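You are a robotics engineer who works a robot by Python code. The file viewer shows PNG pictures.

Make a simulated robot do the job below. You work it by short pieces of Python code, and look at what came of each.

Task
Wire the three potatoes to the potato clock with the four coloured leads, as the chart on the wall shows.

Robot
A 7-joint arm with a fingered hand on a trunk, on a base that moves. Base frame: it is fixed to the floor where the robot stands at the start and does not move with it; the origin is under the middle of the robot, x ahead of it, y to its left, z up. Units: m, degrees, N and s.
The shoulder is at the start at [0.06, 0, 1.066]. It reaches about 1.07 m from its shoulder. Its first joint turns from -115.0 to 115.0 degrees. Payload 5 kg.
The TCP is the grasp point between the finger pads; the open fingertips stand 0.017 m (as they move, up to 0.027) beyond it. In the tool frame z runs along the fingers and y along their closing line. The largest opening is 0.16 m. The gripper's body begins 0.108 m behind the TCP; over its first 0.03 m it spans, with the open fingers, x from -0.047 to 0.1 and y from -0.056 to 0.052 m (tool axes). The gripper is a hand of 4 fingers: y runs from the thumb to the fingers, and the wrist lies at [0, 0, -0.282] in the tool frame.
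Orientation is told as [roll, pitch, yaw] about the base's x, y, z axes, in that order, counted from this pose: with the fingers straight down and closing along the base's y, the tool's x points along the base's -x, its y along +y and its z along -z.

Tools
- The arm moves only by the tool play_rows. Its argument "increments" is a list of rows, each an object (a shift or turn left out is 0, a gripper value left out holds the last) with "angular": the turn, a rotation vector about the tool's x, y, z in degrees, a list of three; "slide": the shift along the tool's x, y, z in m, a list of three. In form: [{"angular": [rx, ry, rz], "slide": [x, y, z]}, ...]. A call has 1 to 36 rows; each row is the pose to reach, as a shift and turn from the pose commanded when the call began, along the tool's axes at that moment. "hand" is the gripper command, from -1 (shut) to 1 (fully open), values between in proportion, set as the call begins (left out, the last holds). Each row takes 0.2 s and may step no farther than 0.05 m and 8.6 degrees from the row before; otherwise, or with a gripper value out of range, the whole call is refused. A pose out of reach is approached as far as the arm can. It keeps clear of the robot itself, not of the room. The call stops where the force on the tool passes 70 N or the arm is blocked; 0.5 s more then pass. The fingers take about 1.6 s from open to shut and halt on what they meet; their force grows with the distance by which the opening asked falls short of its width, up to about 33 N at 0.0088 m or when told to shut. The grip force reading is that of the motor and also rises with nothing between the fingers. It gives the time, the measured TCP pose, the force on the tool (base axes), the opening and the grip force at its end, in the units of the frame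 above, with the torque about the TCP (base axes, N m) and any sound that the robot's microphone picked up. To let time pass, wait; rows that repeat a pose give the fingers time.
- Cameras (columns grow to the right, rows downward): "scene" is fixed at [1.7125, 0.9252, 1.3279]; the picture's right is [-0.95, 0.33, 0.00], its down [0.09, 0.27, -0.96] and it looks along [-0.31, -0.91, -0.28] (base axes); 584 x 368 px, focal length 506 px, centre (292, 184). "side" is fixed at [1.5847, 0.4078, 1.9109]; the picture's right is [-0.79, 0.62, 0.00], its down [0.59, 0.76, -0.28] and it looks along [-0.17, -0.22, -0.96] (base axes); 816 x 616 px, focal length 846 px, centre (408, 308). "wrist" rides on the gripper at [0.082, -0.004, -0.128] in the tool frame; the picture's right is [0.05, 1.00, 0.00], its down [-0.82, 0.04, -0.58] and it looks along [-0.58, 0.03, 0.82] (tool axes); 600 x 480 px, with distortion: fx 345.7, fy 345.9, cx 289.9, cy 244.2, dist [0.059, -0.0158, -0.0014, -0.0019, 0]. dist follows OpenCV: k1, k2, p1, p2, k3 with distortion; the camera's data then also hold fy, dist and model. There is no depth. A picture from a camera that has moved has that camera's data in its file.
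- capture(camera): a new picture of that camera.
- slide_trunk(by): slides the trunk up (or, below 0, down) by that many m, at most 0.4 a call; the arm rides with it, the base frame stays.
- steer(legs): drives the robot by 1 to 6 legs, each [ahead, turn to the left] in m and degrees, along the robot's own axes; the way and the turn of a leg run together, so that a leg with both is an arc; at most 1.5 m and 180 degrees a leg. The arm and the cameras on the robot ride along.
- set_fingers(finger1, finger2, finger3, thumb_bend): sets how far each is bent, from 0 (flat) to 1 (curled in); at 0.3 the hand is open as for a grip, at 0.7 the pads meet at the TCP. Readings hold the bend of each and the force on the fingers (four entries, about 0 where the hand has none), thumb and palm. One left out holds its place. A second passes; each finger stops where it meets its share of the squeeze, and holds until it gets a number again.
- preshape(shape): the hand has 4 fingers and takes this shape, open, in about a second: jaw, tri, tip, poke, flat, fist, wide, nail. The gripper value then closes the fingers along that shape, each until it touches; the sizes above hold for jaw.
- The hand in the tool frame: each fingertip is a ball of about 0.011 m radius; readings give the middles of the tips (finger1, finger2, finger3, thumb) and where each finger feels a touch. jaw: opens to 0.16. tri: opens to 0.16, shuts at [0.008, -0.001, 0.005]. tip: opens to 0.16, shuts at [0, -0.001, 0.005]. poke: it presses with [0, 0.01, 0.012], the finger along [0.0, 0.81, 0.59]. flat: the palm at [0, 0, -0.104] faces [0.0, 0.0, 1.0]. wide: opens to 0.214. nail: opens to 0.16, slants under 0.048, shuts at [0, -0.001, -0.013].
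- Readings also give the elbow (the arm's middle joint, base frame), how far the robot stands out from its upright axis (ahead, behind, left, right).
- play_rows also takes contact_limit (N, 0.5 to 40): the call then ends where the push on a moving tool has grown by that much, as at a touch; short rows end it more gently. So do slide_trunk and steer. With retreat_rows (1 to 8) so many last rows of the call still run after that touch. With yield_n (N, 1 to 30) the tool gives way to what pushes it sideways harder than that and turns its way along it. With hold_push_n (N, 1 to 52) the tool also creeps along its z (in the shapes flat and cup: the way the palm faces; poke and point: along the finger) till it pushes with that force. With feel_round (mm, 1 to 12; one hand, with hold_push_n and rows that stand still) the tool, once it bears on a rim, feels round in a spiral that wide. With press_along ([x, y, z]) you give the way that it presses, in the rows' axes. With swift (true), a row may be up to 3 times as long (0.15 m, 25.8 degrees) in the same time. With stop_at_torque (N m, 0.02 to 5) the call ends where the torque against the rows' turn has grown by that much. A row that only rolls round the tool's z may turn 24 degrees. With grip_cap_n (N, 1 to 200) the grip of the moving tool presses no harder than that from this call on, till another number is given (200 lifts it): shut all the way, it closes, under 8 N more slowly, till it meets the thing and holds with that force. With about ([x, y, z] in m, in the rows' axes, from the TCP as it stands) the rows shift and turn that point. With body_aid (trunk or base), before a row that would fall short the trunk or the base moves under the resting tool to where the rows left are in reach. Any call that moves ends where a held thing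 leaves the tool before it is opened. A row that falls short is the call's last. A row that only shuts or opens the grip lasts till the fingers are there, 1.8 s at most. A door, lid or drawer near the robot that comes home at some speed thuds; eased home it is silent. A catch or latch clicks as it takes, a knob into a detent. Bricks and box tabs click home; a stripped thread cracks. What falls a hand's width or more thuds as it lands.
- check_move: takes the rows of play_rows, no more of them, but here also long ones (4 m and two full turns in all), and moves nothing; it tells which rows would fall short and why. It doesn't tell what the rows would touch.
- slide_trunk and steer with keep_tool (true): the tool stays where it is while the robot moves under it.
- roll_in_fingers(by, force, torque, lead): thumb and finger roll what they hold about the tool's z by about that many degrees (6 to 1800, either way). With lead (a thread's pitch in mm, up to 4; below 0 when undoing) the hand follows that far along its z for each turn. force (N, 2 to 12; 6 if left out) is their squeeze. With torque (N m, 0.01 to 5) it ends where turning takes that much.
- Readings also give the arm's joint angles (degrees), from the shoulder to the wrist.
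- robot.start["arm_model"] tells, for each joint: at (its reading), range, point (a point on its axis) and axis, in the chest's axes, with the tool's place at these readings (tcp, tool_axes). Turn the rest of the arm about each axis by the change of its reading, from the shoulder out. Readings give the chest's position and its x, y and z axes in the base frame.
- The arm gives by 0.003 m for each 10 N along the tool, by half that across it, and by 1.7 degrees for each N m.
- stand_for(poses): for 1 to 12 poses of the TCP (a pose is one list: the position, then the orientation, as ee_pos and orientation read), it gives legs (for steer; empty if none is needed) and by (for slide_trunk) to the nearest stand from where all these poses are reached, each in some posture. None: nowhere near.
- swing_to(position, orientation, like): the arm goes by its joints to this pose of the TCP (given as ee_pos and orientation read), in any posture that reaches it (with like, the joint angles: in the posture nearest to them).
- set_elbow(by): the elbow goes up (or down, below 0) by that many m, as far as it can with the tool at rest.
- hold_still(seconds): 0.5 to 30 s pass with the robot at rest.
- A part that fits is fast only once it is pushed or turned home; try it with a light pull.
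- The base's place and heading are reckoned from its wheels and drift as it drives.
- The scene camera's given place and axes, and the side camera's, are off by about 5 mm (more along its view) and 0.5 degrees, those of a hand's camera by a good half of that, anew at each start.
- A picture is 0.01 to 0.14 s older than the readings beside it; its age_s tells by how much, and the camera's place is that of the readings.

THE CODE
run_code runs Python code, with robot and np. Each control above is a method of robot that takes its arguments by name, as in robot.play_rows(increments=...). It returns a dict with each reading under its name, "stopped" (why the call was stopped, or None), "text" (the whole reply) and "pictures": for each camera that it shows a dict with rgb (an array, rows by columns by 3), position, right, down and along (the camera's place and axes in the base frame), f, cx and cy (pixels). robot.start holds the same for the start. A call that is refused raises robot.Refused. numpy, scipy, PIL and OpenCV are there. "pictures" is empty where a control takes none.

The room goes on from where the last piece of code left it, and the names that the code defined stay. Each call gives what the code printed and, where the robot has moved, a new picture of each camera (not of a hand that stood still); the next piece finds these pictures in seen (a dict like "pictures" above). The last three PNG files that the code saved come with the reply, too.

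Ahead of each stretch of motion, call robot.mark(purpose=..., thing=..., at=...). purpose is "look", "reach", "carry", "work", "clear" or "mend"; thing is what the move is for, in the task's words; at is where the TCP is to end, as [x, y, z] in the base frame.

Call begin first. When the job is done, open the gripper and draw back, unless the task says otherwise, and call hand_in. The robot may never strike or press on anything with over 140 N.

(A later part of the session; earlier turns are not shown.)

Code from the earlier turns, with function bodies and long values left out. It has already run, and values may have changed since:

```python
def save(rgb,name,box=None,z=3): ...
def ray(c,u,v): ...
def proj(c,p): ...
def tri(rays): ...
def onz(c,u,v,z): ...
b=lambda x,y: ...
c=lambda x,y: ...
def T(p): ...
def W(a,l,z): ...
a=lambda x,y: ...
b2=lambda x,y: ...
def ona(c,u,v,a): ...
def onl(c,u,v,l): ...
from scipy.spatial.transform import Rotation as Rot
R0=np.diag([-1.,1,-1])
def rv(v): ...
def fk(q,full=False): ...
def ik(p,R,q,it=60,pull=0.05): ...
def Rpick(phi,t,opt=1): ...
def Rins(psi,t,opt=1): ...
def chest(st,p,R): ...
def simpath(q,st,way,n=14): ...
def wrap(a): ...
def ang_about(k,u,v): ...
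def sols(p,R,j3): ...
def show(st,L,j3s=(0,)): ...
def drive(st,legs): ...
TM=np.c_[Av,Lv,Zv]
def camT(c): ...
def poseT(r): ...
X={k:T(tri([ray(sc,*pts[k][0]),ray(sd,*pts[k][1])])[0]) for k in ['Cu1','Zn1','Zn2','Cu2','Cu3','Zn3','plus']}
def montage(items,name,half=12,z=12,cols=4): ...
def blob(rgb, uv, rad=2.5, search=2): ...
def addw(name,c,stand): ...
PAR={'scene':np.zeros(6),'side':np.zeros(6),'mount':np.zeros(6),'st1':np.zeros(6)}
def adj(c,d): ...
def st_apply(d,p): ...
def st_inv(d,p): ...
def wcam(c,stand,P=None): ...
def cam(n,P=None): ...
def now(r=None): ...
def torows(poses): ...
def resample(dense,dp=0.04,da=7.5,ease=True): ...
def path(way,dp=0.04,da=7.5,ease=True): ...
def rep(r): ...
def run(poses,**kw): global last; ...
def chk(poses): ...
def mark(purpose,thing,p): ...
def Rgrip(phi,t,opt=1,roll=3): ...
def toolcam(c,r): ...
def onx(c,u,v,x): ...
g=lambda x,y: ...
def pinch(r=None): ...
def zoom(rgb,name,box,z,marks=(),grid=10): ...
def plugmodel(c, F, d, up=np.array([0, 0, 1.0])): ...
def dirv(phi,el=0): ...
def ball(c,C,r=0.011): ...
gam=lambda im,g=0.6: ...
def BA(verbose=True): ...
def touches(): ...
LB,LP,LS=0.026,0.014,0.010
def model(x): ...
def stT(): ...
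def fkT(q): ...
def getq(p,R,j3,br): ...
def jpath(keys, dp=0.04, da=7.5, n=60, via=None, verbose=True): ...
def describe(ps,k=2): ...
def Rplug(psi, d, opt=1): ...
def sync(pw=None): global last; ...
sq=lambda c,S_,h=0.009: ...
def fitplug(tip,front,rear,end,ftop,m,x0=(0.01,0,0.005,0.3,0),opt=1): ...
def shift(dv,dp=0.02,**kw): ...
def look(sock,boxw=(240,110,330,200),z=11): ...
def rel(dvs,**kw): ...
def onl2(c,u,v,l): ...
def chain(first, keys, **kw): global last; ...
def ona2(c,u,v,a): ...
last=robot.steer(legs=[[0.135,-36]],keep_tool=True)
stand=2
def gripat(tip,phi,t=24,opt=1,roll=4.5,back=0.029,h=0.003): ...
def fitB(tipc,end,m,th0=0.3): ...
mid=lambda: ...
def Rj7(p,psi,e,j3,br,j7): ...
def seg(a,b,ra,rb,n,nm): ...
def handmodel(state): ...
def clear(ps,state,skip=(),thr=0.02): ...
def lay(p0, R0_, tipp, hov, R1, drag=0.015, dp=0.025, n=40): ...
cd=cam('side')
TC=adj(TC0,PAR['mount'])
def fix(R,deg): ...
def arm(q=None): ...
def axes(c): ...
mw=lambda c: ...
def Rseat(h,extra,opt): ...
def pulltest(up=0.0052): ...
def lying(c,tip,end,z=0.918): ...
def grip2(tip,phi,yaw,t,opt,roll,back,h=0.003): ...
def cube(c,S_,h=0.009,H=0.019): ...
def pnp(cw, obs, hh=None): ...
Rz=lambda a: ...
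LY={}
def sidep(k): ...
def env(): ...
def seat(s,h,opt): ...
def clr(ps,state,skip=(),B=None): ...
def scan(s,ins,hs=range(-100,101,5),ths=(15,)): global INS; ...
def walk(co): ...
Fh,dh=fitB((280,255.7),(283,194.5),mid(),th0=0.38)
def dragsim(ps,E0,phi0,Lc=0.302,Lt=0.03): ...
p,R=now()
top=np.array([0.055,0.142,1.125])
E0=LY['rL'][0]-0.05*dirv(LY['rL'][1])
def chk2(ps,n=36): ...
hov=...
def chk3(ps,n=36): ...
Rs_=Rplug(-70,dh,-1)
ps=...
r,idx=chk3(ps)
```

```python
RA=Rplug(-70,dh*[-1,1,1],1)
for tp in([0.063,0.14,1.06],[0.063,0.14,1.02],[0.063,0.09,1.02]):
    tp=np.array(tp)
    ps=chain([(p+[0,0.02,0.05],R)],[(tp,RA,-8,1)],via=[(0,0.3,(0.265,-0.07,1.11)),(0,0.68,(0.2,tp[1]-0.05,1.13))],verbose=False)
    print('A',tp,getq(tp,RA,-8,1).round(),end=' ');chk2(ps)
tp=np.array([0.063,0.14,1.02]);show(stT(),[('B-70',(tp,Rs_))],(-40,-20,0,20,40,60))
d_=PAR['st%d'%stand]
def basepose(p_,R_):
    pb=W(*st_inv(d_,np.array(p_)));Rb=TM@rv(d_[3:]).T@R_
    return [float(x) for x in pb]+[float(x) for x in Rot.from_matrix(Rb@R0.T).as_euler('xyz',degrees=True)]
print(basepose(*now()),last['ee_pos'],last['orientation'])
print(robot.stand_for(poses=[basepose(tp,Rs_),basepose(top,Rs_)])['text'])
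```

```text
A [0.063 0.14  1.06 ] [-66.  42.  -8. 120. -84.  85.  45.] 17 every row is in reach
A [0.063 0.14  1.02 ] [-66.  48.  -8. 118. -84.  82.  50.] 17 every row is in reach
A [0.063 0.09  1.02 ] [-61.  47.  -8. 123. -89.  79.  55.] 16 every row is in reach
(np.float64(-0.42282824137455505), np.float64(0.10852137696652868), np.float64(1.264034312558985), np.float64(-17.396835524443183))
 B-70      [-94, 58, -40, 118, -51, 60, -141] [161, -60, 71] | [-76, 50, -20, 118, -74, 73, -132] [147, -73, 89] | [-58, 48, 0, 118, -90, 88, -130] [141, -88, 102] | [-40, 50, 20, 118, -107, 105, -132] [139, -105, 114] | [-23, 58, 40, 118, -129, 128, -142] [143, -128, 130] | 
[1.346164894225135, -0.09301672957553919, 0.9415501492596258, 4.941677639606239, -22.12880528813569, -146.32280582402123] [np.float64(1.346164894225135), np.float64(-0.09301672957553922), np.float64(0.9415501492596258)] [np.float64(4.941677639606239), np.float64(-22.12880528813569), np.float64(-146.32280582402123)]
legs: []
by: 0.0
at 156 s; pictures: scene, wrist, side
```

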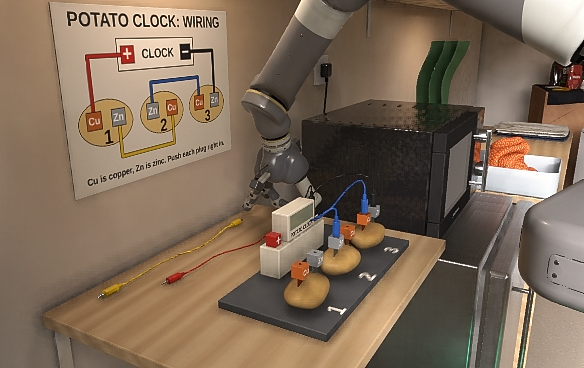

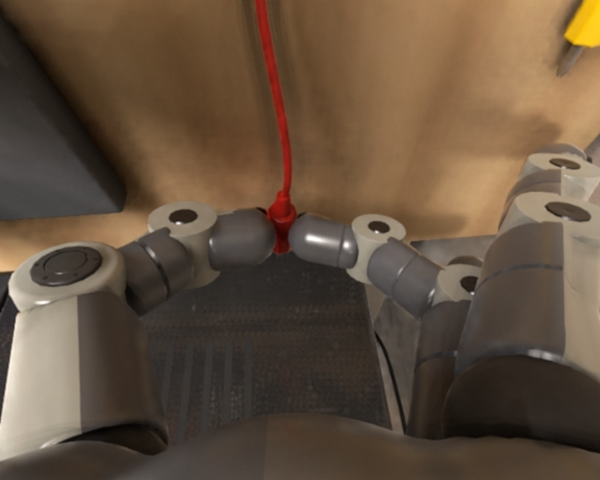

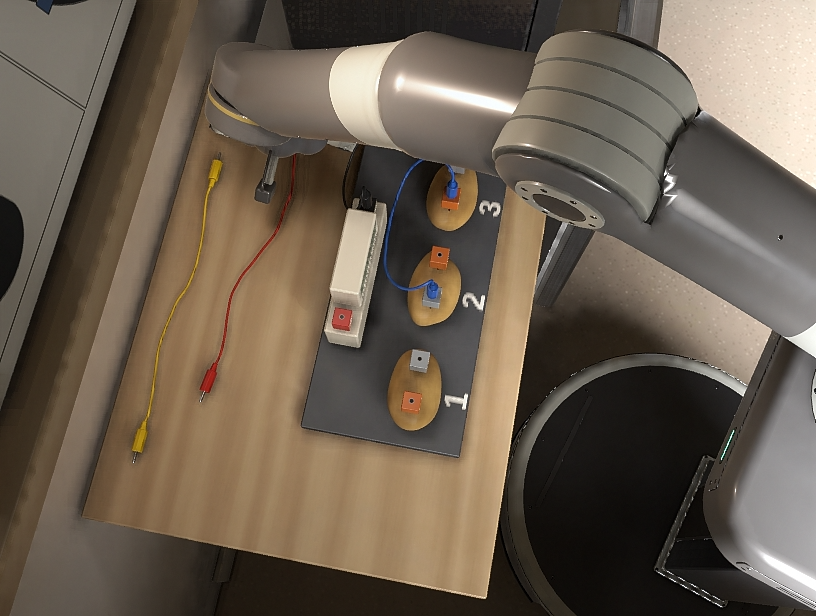

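```python
def torows(poses):
    p0,Rr=now();out=[];pv=np.zeros(3)
    for p_,R_ in poses:
        v_=np.degrees(Rot.from_matrix(Rr.T@R_).as_rotvec());n_=np.linalg.norm(v_)
        if n_>1e-6:
            w_=v_*(1-360/n_)
            if np.linalg.norm(w_-pv)<np.linalg.norm(v_-pv):v_=w_
        pv=v_;out.append({'slide':[float(x) for x in Rr.T@(p_-p0)],'angular':[float(x) for x in v_]})
    return out
Rs_=Rplug(-55,dh,-1);hov=X['Cu1']+[0,0,0.030]-Rs_@(Fh+LP*dh)
ps=chain([(p+[0,0.015,0.05],R)],[(top,Rs_,-8,1),(hov,Rs_,-8,1)],via=[(0,0.3,(0.275,-0.06,1.09)),(0,0.55,(0.255,0.06,1.15)),(0,0.78,(0.17,0.125,1.15))])
chk2(ps+[(hov-[0,0,0.045],Rs_)]);clear(ps,'shut',thr=0.04);describe(ps,2);print(dragsim(ps,E0,LY['rL'][1]))
print([round(float(np.linalg.norm(r_['angular']))) for r_ in torows(ps)])
```

```text
miss 0.000 qmin [ -69.   27.  -12.   81.  -97.   49. -134.] qmax [-11.  51.  -8. 133. -31.  82.  -8.] end [ -68.   39.   -8.  131.  -97.   77. -124.]
35 every row is in reach
clearance mm: {'table': '23 idle@0', 'yR0': '28 idle@0', 'rR4': '31 thumb@0', 'rR3': '32 thumb@0', 'yR1': '33 idle@0', 'display': '33 idle@18', 'rR5': '34 thumb@0', 'rR2': '34 f2@0', 'yR2': '35 idle@0', 'wall': '39 idle@5'}
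[ 0.269 -0.19   0.955] z [ 0.04 -0.38 -0.92] x [ 0.12  0.92 -0.38] low idle 0.941 cam 1.017
[ 0.27  -0.174  0.997] z [ 0.03 -0.4  -0.92] x [ 0.03  0.92 -0.39] low idle 0.978 cam 1.056
[ 0.272 -0.16   1.011] z [ 0.01 -0.43 -0.9 ] x [-0.22  0.88 -0.42] low idle 0.978 cam 1.066
[ 0.273 -0.144  1.026] z [ 0.   -0.47 -0.88] x [-0.46  0.78 -0.42] low idle 0.979 cam 1.079
[ 0.274 -0.127  1.041] z [-0.   -0.52 -0.86] x [-0.66  0.64 -0.38] low idle 0.981 cam 1.095
[ 0.275 -0.108  1.056] z [-0.   -0.56 -0.83] x [-0.83  0.46 -0.31] low idle 0.985 cam 1.114
[ 0.275 -0.087  1.072] z [ 0.01 -0.61 -0.79] x [-0.94  0.26 -0.21] low idle 0.992 cam 1.136
[ 0.275 -0.064  1.088] z [ 0.03 -0.66 -0.75] x [-0.99  0.06 -0.08] low idle 1.002 cam 1.161
[ 0.274 -0.036  1.105] z [ 0.06 -0.7  -0.71] x [-0.99 -0.15  0.06] low idle 1.015 cam 1.188
[ 0.27  -0.003  1.125] z [ 0.11 -0.74 -0.67] x [-0.92 -0.33  0.21] low idle 1.029 cam 1.218
[0.263 0.033 1.143] z [ 0.17 -0.77 -0.62] x [-0.8  -0.47  0.37] low idle 1.044 cam 1.246
[0.252 0.065 1.15 ] z [ 0.23 -0.79 -0.56] x [-0.64 -0.56  0.52] low idle 1.053 cam 1.263
[0.228 0.094 1.15 ] z [ 0.29 -0.81 -0.51] x [-0.45 -0.59  0.67] low idle 1.060 cam 1.272
[0.187 0.118 1.15 ] z [ 0.36 -0.81 -0.46] x [-0.24 -0.56  0.79] low idle 1.071 cam 1.279
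[0.13  0.133 1.147] z [ 0.43 -0.8  -0.42] x [-0.03 -0.48  0.88] low idle 1.084 cam 1.280
[0.066 0.141 1.133] z [ 0.51 -0.77 -0.39] x [ 0.17 -0.35  0.92] low idle 1.089 cam 1.267
[0.06  0.14  1.073] z [ 0.54 -0.76 -0.37] x [ 0.22 -0.3   0.93] low idle 1.035 cam 1.205
(array([0.2549, 0.1301, 0.918 ]), np.float64(15.401309312956005))
[0, 0, 5, 13, 20, 27, 35, 42, 49, 57, 64, 71, 79, 86, 93, 101, 108, 115, 123, 130, 137, 144, 151, 159, 166, 173, 180, 187, 194, 201, 208, 213, 212, 211]
at 156 s; pictures: scene, wrist, side
```

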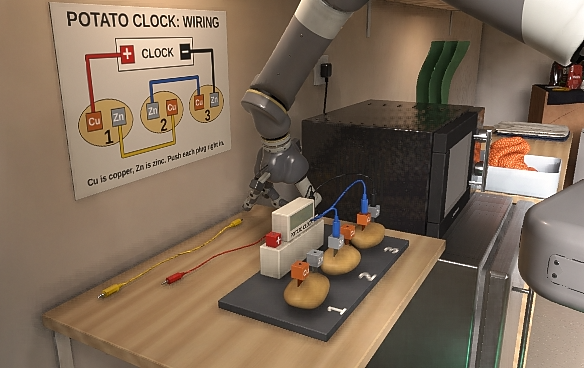

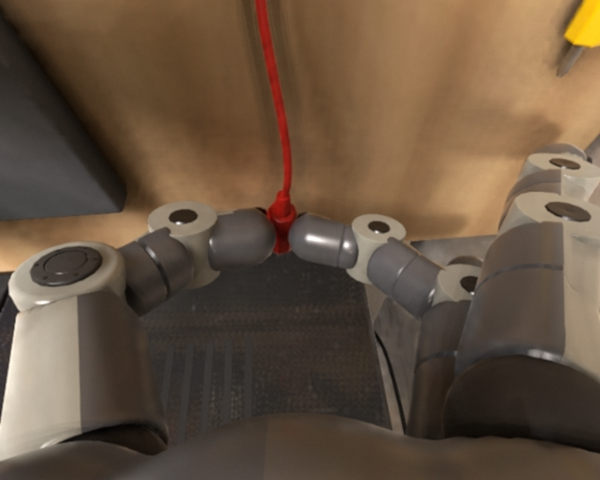

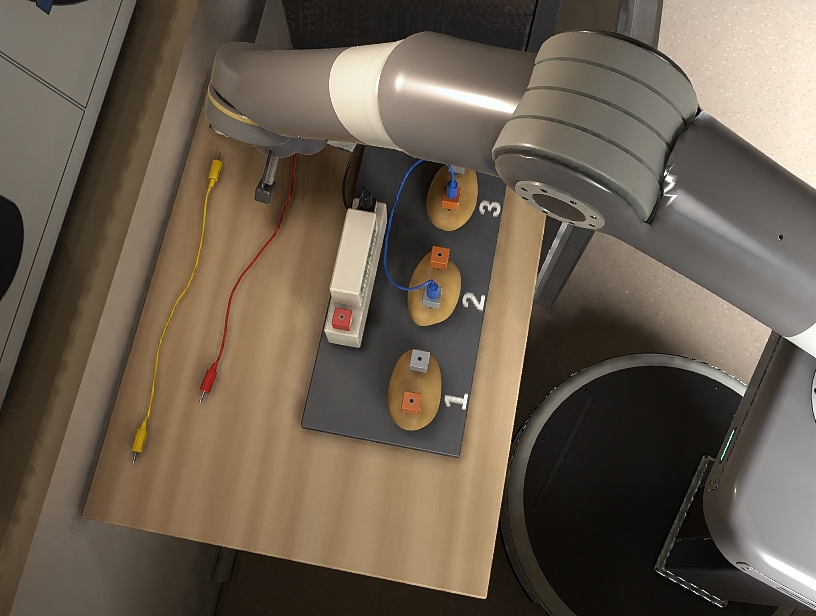

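```python
ps=chain([(p+[0,0.02,0.045],R)],[(top,Rs_,-8,1),(hov,Rs_,-8,1)],via=[(0,0.14,(0.273,-0.08,1.07)),(0,0.3,(0.275,0.025,1.14)),(0,0.58,(0.25,0.09,1.16)),(0,0.79,(0.17,0.125,1.15))])
ok=chk2(ps);clear(ps,'shut',thr=0.04);print(dragsim(ps,E0,LY['rL'][1]))
assert ok and len(ps)<=36
run(ps,hand=-1,grip_cap_n=200)
pw,psn=look('Cu1',(235,170,335,330),6);print(last.get('touch'))
p,R=now();psd=robot.capture(camera='side')['pictures']['side'];u,v=proj(cd,X['Cu1']).astype(int)
zoom(gam(psd['rgb'],0.7),'c.png',(u-30,v-30,u+30,v+30),15,[proj(cd,X['Cu1']),proj(cd,p+R@(Fh+LP*dh)),proj(cd,p+R@(Fh-LB*dh))],5)
```

```text
miss 0.000 qmin [ -69.   27.  -12.   81.  -97.   49. -134.] qmax [-11.  51.  -8. 133. -31.  82.  -7.] end [ -68.   39.   -8.  131.  -97.   77. -124.]
34 every row is in reach
clearance mm: {'table': '23 idle@0', 'yR0': '26 idle@0', 'rR4': '31 thumb@0', 'yR1': '31 idle@0', 'rR3': '32 thumb@0', 'rR5': '33 thumb@0', 'yR2': '33 idle@0', 'rR2': '34 f2@0', 'yR3': '40 idle@0', 'wall': '40 idle@5'}
(array([0.2563, 0.1301, 0.918 ]), np.float64(16.33603469927138))
stop None | p [0.0636 0.1405 1.06  ] | F [-0.0373 -0.4986 -0.9   ] | w 0.0001 g 33.1 | ff [0.0, 27.0, 0.1, 0.1, 27.2, 0.0] | q [-63.5, 38.8, -3.1, 130.4, -99.9, 81.2, -125.0]
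   tips [[0.0299, 0.094, 0.0047], [-0.0002, 0.0098, -0.0116], [-0.03, 0.0953, 0.0043], [0.0002, -0.0167, -0.0124]] {'touch': [None, [-0.0021, 0.003, -0.0001], None, [-0.0011, -0.0091, -0.0002]], "joints allow a turn about the tool's z of": [300.0, -40.0], 'stops so far': '2, the hardest at 73 N'}
tip-socket [0.0017 0.0006 0.0303] axis [ 0.0025 -0.0005 -1.    ] hole px [281.6949 284.0024] [300.2042 264.0407]
[None, [-0.0021, 0.003, -0.0001], None, [-0.0011, -0.0091, -0.0002]]
at 163 s; pictures: scene, wrist, side, a.png, b.png, c.png
```

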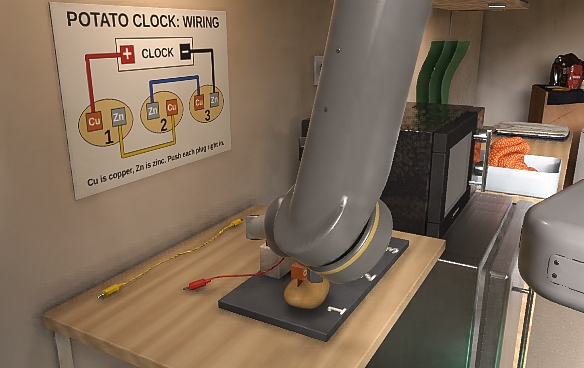

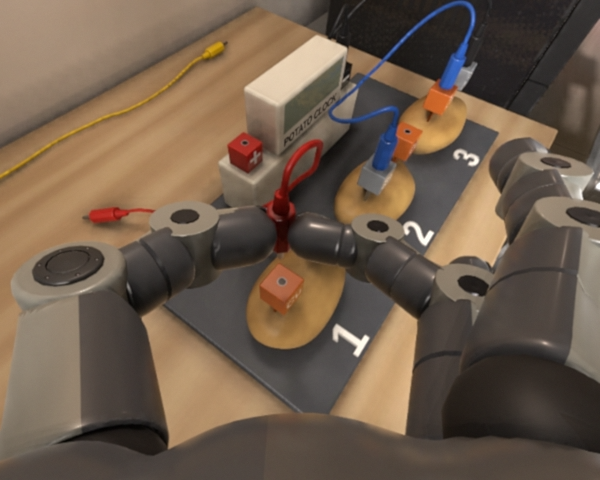

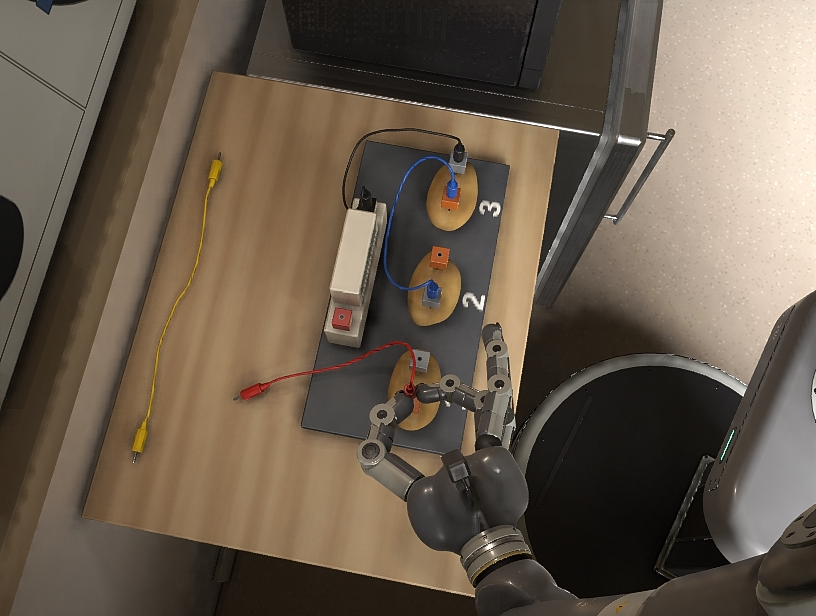

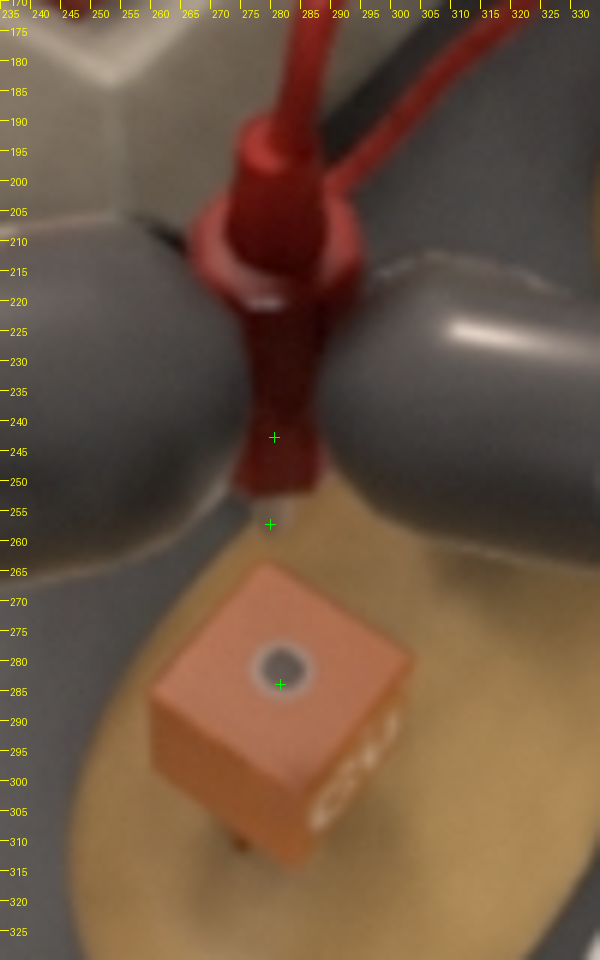

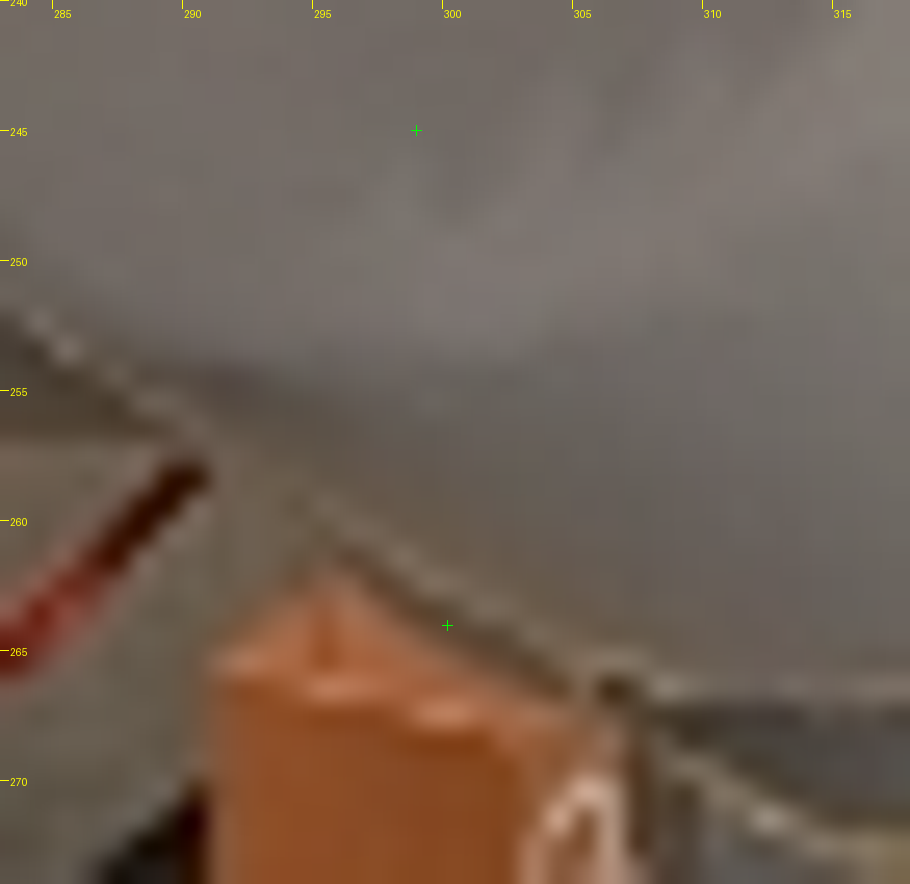

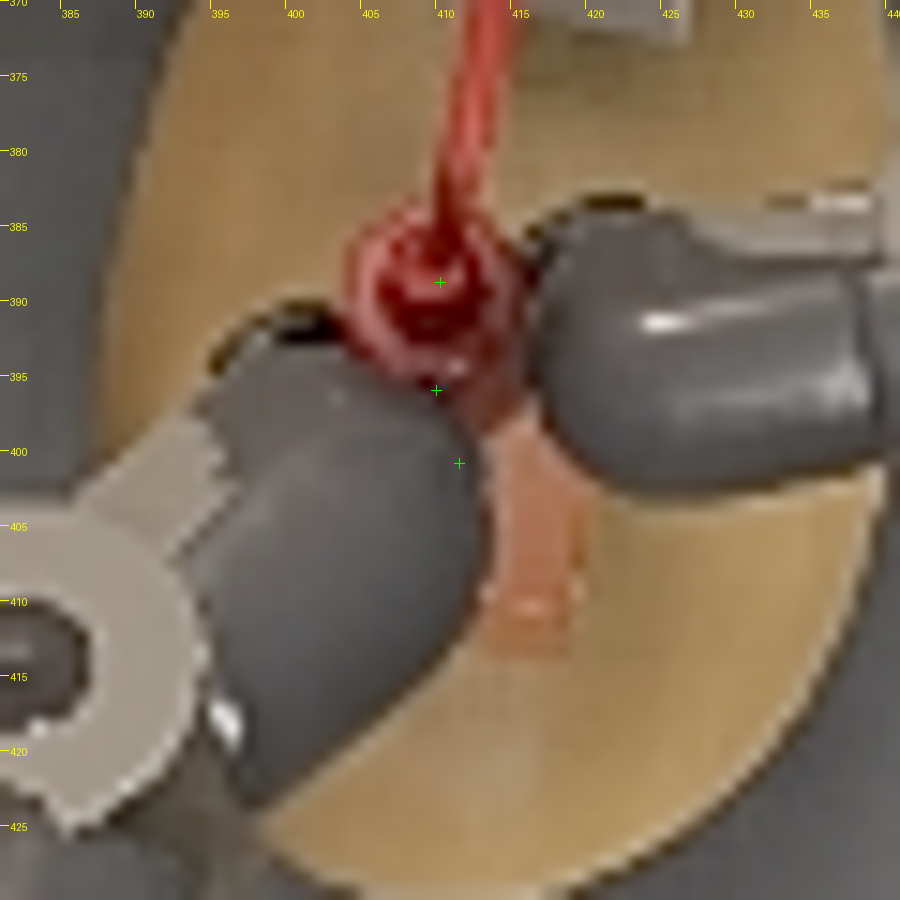

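```python
cw=wcam(camT(pw),stand)
hs_={'Cu1':blob(pw['rgb'],(281.8,281.5),5,1),'plus':blob(pw['rgb'],(244.5,143),2.5,2),'Cu2':blob(pw['rgb'],(408,131),2.5,2)}
print(hs_,{k_:proj(cw,X[k_]) for k_ in hs_})
montage([(gam(pw['rgb'],0.8),v_,k_) for k_,v_ in hs_.items()],'a.png',half=16,z=10)
obs=[(k_,0,0,0,*v_) for k_,v_ in hs_.items()]+[('Cu1',1,-1,0,279,263),('Cu1',-1,-1,0,304,279.3),('Cu1',1,1,0,259.7,285),('Cu1',-1,1,0,284.7,302)]
c2,p2,R2=pnp(cw,obs)
Fh,dh=fitB((280.2,255.3),(280.8,193.5),mid(),th0=0.38)
tipw=p2+R2@(Fh+LP*dh);print('tip-socket',tipw-X['Cu1'],R2@dh)
print('side pred rear',proj(cd,p2+R2@(Fh-LB*dh)),'relief end',proj(cd,p2+R2@(Fh-(LB+LS)*dh)))
zoom(gam(pw['rgb'],0.6),'b.png',(255,180,310,270),11,plugmodel(TC,Fh,dh,np.array([0,1.,0])),5)
```

```text
{'Cu1': array([282.3075, 281.5149]), 'plus': array([244.9655, 143.0686]), 'Cu2': array([407.48  , 131.6934])} {'Cu1': array([281.6949, 284.0024]), 'plus': array([244.9108, 143.4024]), 'Cu2': array([408.3066, 132.826 ])}
shift mm [-1.2254  1.4694  0.7534] turn [ 0.0547 -0.1354 -0.1128] cube [ 9.4225 20.    ] res [-0.3  0.4  0.1 -0.2 -0.   0.1 -0.1 -0.2 -0.3 -0.   0.2 -0.4  0.5  0.4]
F [-0.0148 -0.0031  0.005 ] d [-0.9311  0.0218  0.3642] theta 21.4 [ 0.2 -0.   0.4 -0.   0.1 -0.   0.1  0. ]
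tip-socket [0.0009 0.0016 0.0306] [-0.0168 -0.0052 -0.9998]
side pred rear [410.2009 389.862 ] relief end [410.0673 387.9682]
at 163 s; pictures: a.png, b.png
```

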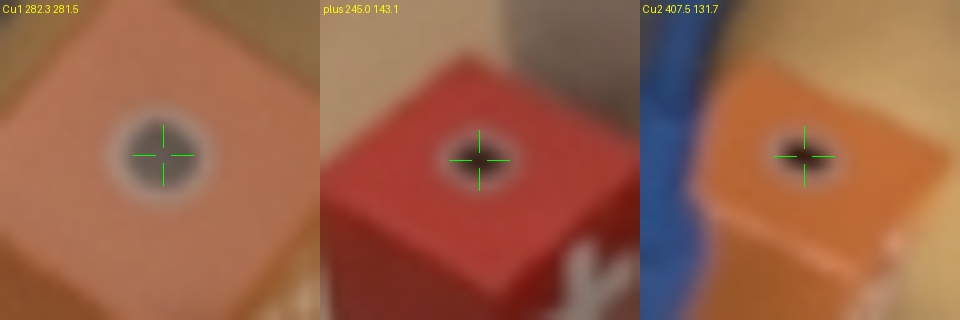

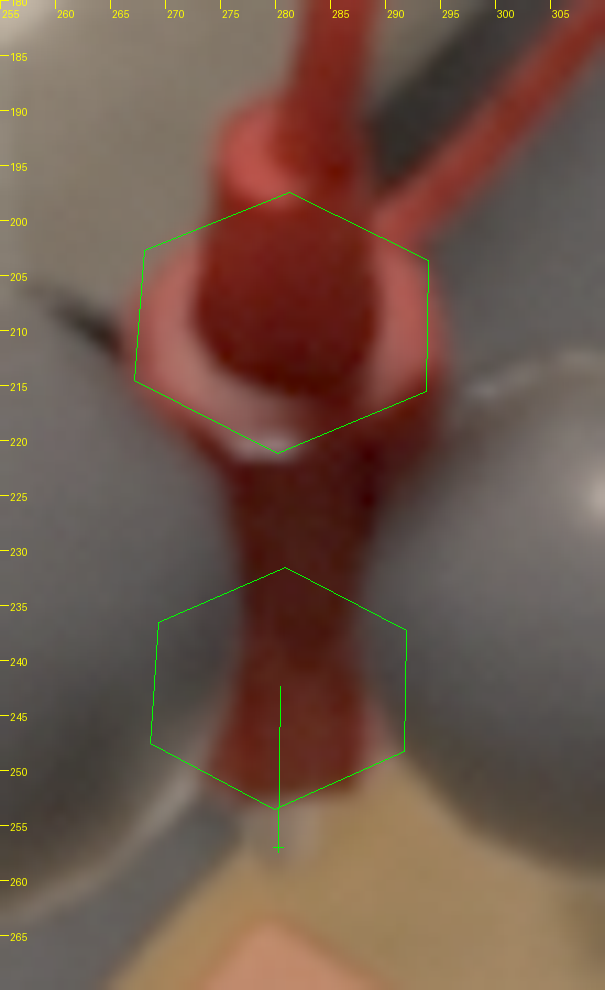

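```python
tipT=Fh+LP*dh;p,R=now();Q=rv(np.cross(R2@dh,[0,0,-1.]));Rn=Q@R
pn=p+R@tipT+np.array([-0.001,-0.0014,-0.026])-Rn@tipT
run(path([(p+(pn-p)*[0.9,0.9,0.5],Rn),(pn,Rn)],dp=0.014))
pw,psn=look('Cu1',(245,215,320,300),11);print(now()[0]-pn)
p,R=now();cw=wcam(camT(pw),stand)
hs_={k_:blob(pw['rgb'],proj(cw,X[k_]),2.5,3) for k_ in('plus','Cu2','Zn1')};print(hs_,{k_:proj(cw,X[k_]) for k_ in hs_})
montage([(gam(pw['rgb'],0.8),v_,k_) for k_,v_ in hs_.items()],'c.png',half=16,z=10)
psd=robot.capture(camera='side')['pictures']['side'];u,v=proj(cd,X['Cu1']).astype(int)
zoom(gam(psd['rgb'],0.7),'b.png',(u-22,v-25,u+22,v+20),20,[proj(cd,X['Cu1']+[0,0,0.0445])],5)
```

```text
stop None | p [0.0648 0.1384 1.0339] | F [ 0.7713  0.1228 -0.1   ] | w 0.0001 g 32.9 | ff [0.0, 27.1, 0.1, 0.0, 27.2, 0.0] | q [-63.3, 42.9, -2.9, 129.6, -101.0, 80.3, -120.3]
   tips [[0.0299, 0.094, 0.0047], [-0.0002, 0.0098, -0.0116], [-0.03, 0.0953, 0.0043], [0.0002, -0.0167, -0.0124]] {'touch': [None, [-0.0008, 0.0028, -0.0012], None, [-0.0012, -0.0096, -0.0005]], "joints allow a turn about the tool's z of": [330.0, -50.0], 'stops so far': '2, the hardest at 73 N'}
tip-socket [ 0.0031 -0.0008  0.0042] axis [-0.0065  0.0016 -1.    ] hole px [283.8782 265.0731] [300.2042 264.0407]
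[0.0023 0.0004 0.0004]
{'plus': array([241.6587, 115.2126]), 'Cu2': array([419.3286, 101.9539]), 'Zn1': array([330.3983, 205.2917])} {'plus': array([243.005 , 116.9435]), 'Cu2': array([421.5003, 104.4554]), 'Zn1': array([332.1078, 208.7976])}
at 165 s; pictures: scene, wrist, side, a.png, c.png, b.png
```

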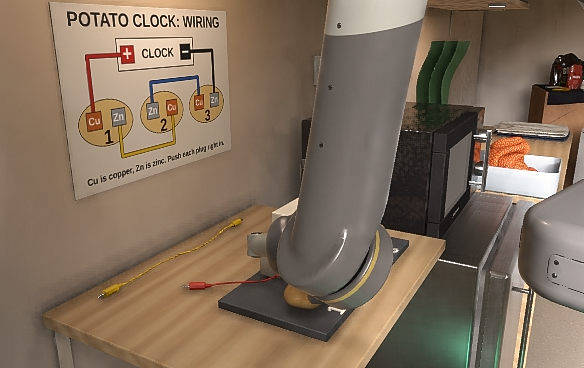

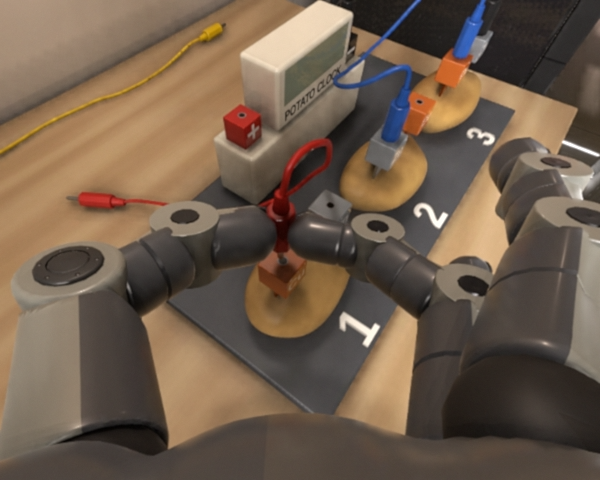

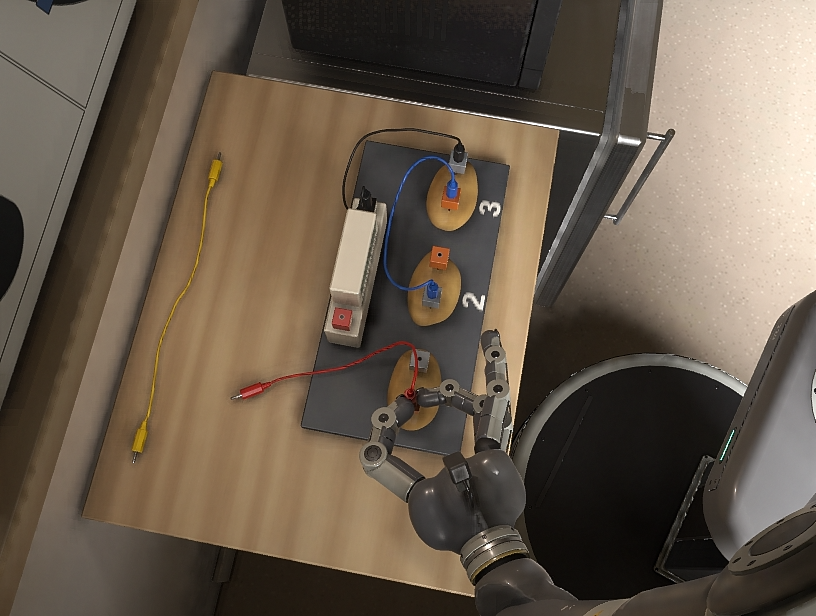

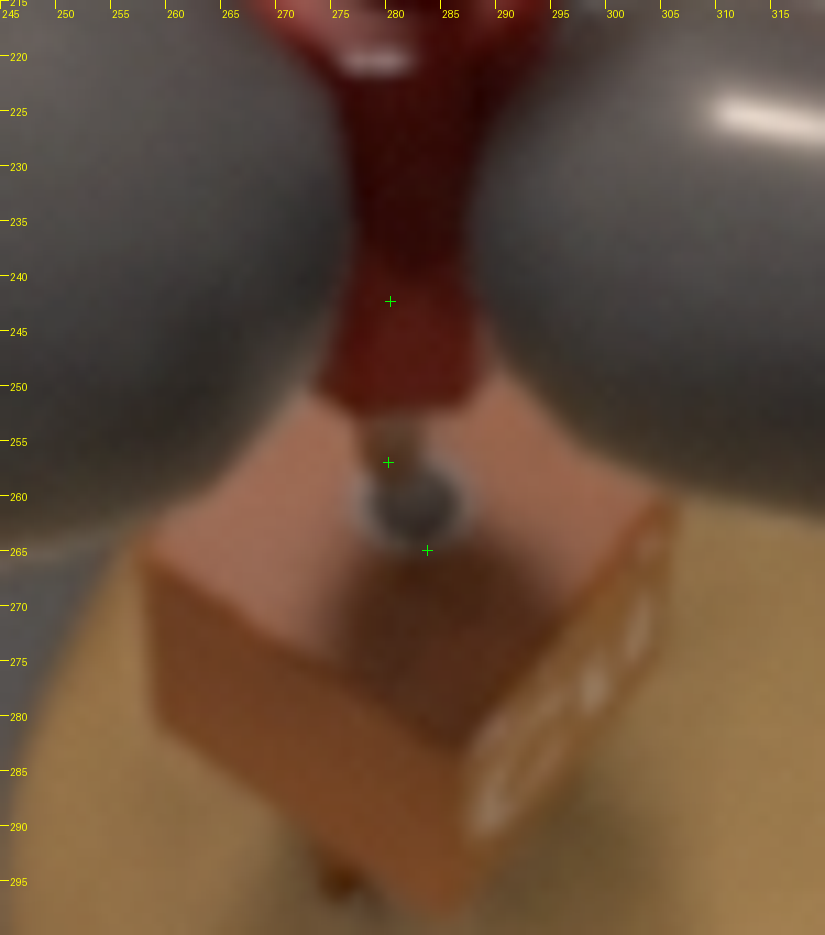

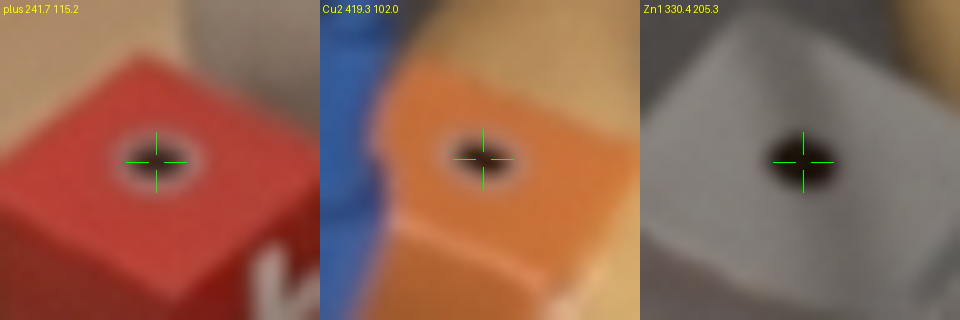

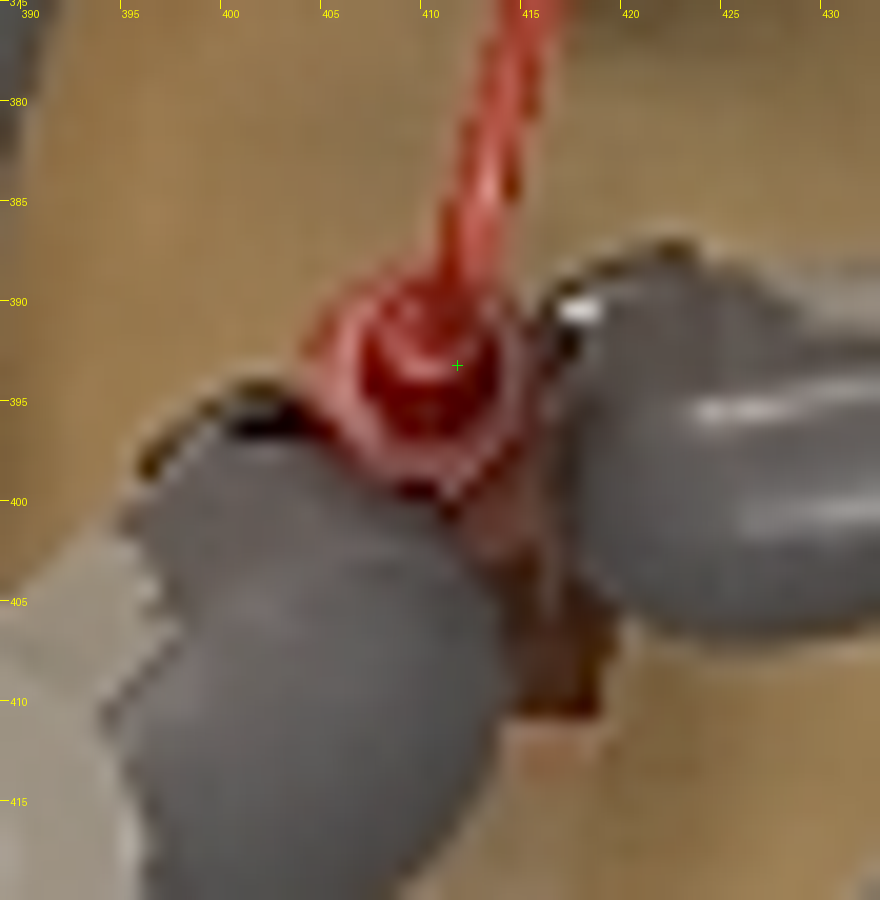

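```python
hs_['Cu1']=np.array([282.6,261.0])
c2,p2,R2=pnp(cw,[(k_,0,0,0,*v_) for k_,v_ in hs_.items()]+[('Cu1',1,1,0,257.3,264.3),('Cu1',-1,1,0,286,283.7)])
tipw=p2+R2@tipT;off=tipw-X['Cu1'];print('tip-socket',off,R2@dh,proj(cd,p2+R2@(Fh-LB*dh)))
d=np.array([-off[0],-off[1],0])
assert np.linalg.norm(d)<0.002
mark('work','red plug into Cu of potato 1',X['Cu1']+[0,0,0.015]);z0=now()[0][2];g_=off[2]-0.004
r=rel([d+[0,0,-z-g_] for z in(0.0015,0.005,0.008,0.011,0.014,0.017,0.0195,0.0215)],contact_limit=16)
pw,psn=look('Cu1',(245,185,320,290),9);print(z0-now()[0][2],r.get('heard'))
```

```text
shift mm [-2.2184  1.4644  0.0193] turn [ 0.057  -0.1155 -0.1422] cube [ 9.5723 20.    ] res [ 0.  -0.3  0.   0.1 -0.1  0.2 -0.2  0.1 -0.  -0.1  0.2 -0.1]
tip-socket [0.001  0.0007 0.0042] [-0.0045  0.0026 -1.    ] [410.7018 393.6385]
stop stopped in row 8: the force on the tool changed by as much as was asked; the commanded pose now lies on the row's line, as far along as the tool got | p [0.0651 0.1396 1.0196] | F [-1.0643  2.1254 -2.1   ] | w 0.0001 g 33.6 | ff [0.0, 29.2, 0.1, 0.1, 28.8, 0.0] | q [-63.4, 45.3, -2.8, 128.8, -101.4, 80.0, -118.4]
   tips [[0.0299, 0.094, 0.0047], [-0.0002, 0.0121, -0.0085], [-0.03, 0.0953, 0.0043], [0.0005, -0.0157, -0.0142]] {'touch': [None, [0.0012, 0.0062, 0.0003], None, [0.0035, -0.0071, -0.0014]], "joints allow a turn about the tool's z of": [330.0, -50.0], 'stops so far': '2, the hardest at 73 N', 'stopped in row 8': "the force on the tool changed by as much as was asked; the commanded pose now lies on the row's line, as far along as the tool got"}
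tip-socket [ 0.0021 -0.0006 -0.0122] axis [-0.0047 -0.0011 -1.    ] hole px [283.2511 247.3854] [300.2042 264.0407]
0.016402707118420734 None
at 168 s; pictures: scene, wrist, side, a.png, b.png
```

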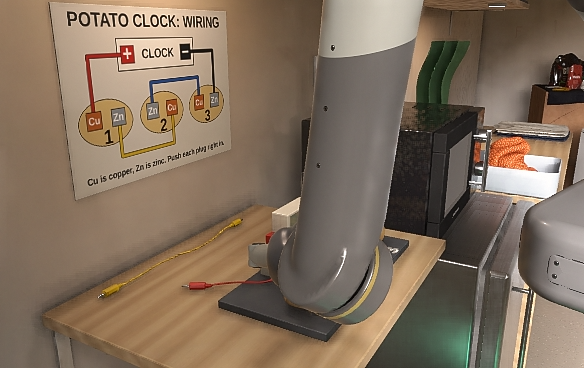

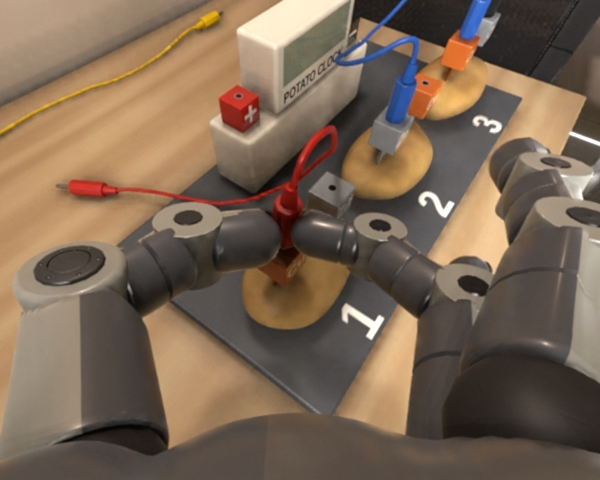

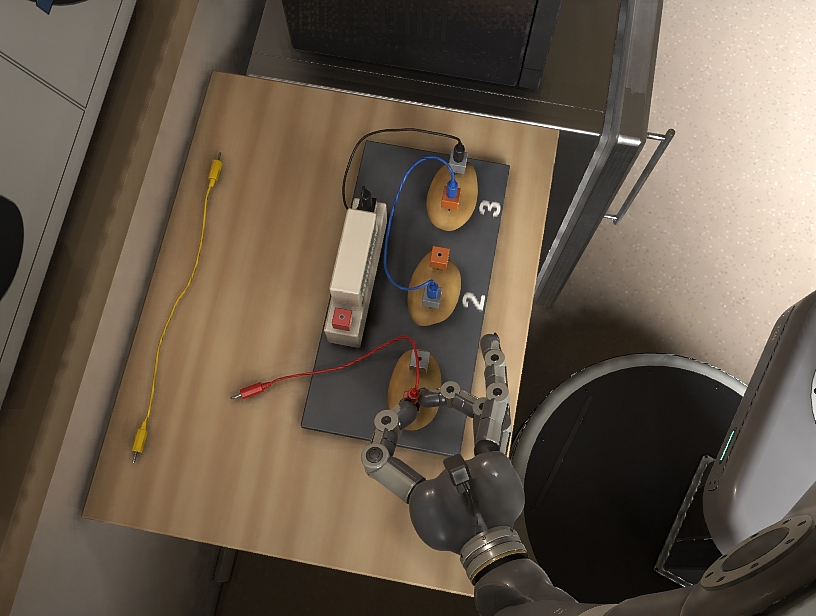

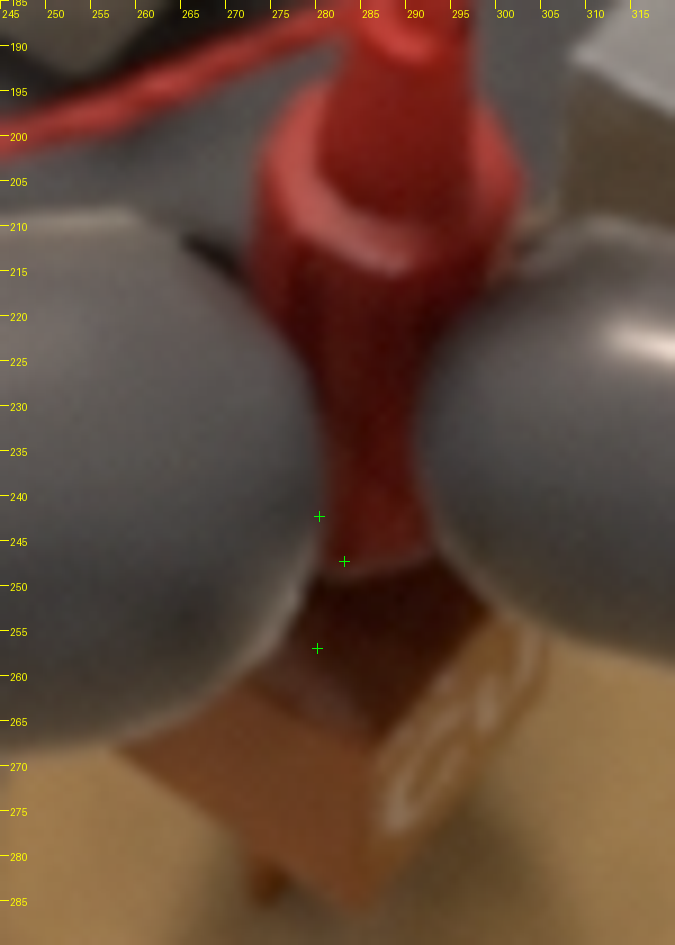

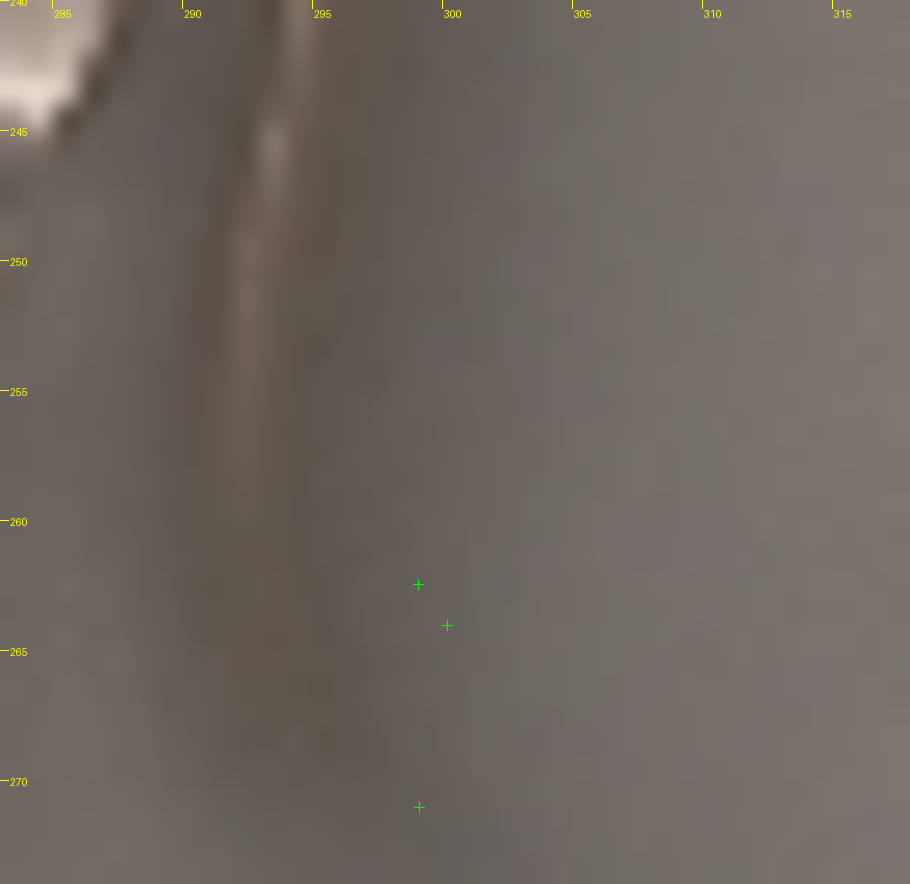

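```python
p,R=now();cw=wcam(camT(pw),stand)
hs_={k_:blob(pw['rgb'],proj(cw,X[k_]),2.5,3) for k_ in('plus','Cu2','Zn1')};print(hs_,{k_:proj(cw,X[k_]) for k_ in hs_})
c2,p2,R2=pnp(cw,[(k_,0,0,0,*v_) for k_,v_ in hs_.items()]+[('Cu1',-1,1,0,286,267.5),('Cu1',1,1,1,257.3,268.3),('Cu1',-1,1,1,284.5,286.5)])
psd=robot.capture(camera='side')['pictures']['side'];u,v=proj(cd,X['Cu1']).astype(int)
zoom(gam(psd['rgb'],0.7),'b.png',(u-22,v-25,u+22,v+20),20,[proj(cd,X['Cu1']+[0,0,z_]) for z_ in(0.026,0.04)],5)
zoom(gam(pw['rgb'],0.6),'a.png',(255,165,320,275),9,[proj(c2,X['Cu1']+[0,0,z_]) for z_ in(0,0.01,0.026,0.036,0.046)],5)
print(r['text'])
```

```text
{'plus': array([238.6009,  95.9676]), 'Cu2': array([425.3021,  83.0607]), 'Zn1': array([332.4964, 187.8567])} {'plus': array([239.6581,  95.6505]), 'Cu2': array([428.0309,  83.4029]), 'Zn1': array([334.7131, 189.1894])}
shift mm [-2.0398  1.357   1.0764] turn [-0.0235 -0.1164 -0.0975] cube [ 9.2501 20.2748] res [-0.  -0.3 -0.1  0.2  0.1 -0.  -0.4  0.3  0.2 -0.2  0.3  0. ]
clock: 167.6
ee_pos: [1.4635, 0.2797, 1.0196]
orientation: [-2.5, 68.5, 73.6]
wrist_force: [0.9, 2.2, -2.1]
moment: [0.05, 0.08, -0.01]
gripper_width: 0.0001
grasp_force: 33.6
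shape: nail
bend: [0.27, 0.73, 0.27, 0.88]
finger forces: [0.0, 29.2, 0.1, 0.1, 28.8, 0.0]
fingertips: [[0.0299, 0.094, 0.0047], [-0.0002, 0.0121, -0.0085], [-0.03, 0.0953, 0.0043], [0.0005, -0.0157, -0.0142]]
touch: [-, [0.0012, 0.0062, 0.0003], -, [0.0035, -0.0071, -0.0014]]
joint angles: [-63.4, 45.3, -2.8, 128.8, -101.4, 80.0, -118.4]
elbow: [1.4447, 0.5538, 1.5094]
joints allow a turn about the tool's z of: [330.0, -50.0]
trunk travel left (down, up): [-0.874, 0.116]
robot x, y, heading: [1.1199, 0.6287, -66.4]
stands out: [0.484, 0.302, 0.397, 0.345]
chest position: [1.1198, 0.6271, 1.2638]
chest axes: [[0.402, -0.9156, 0.0], [0.9156, 0.402, -0.0004], [0.0004, 0.0001, 1.0]]
stops so far: 2, the hardest at 73 N
stopped in row 8: the force on the tool changed by as much as was asked; the commanded pose now lies on the row's line, as far along as the tool got
at 168 s; pictures: b.png, a.png
```

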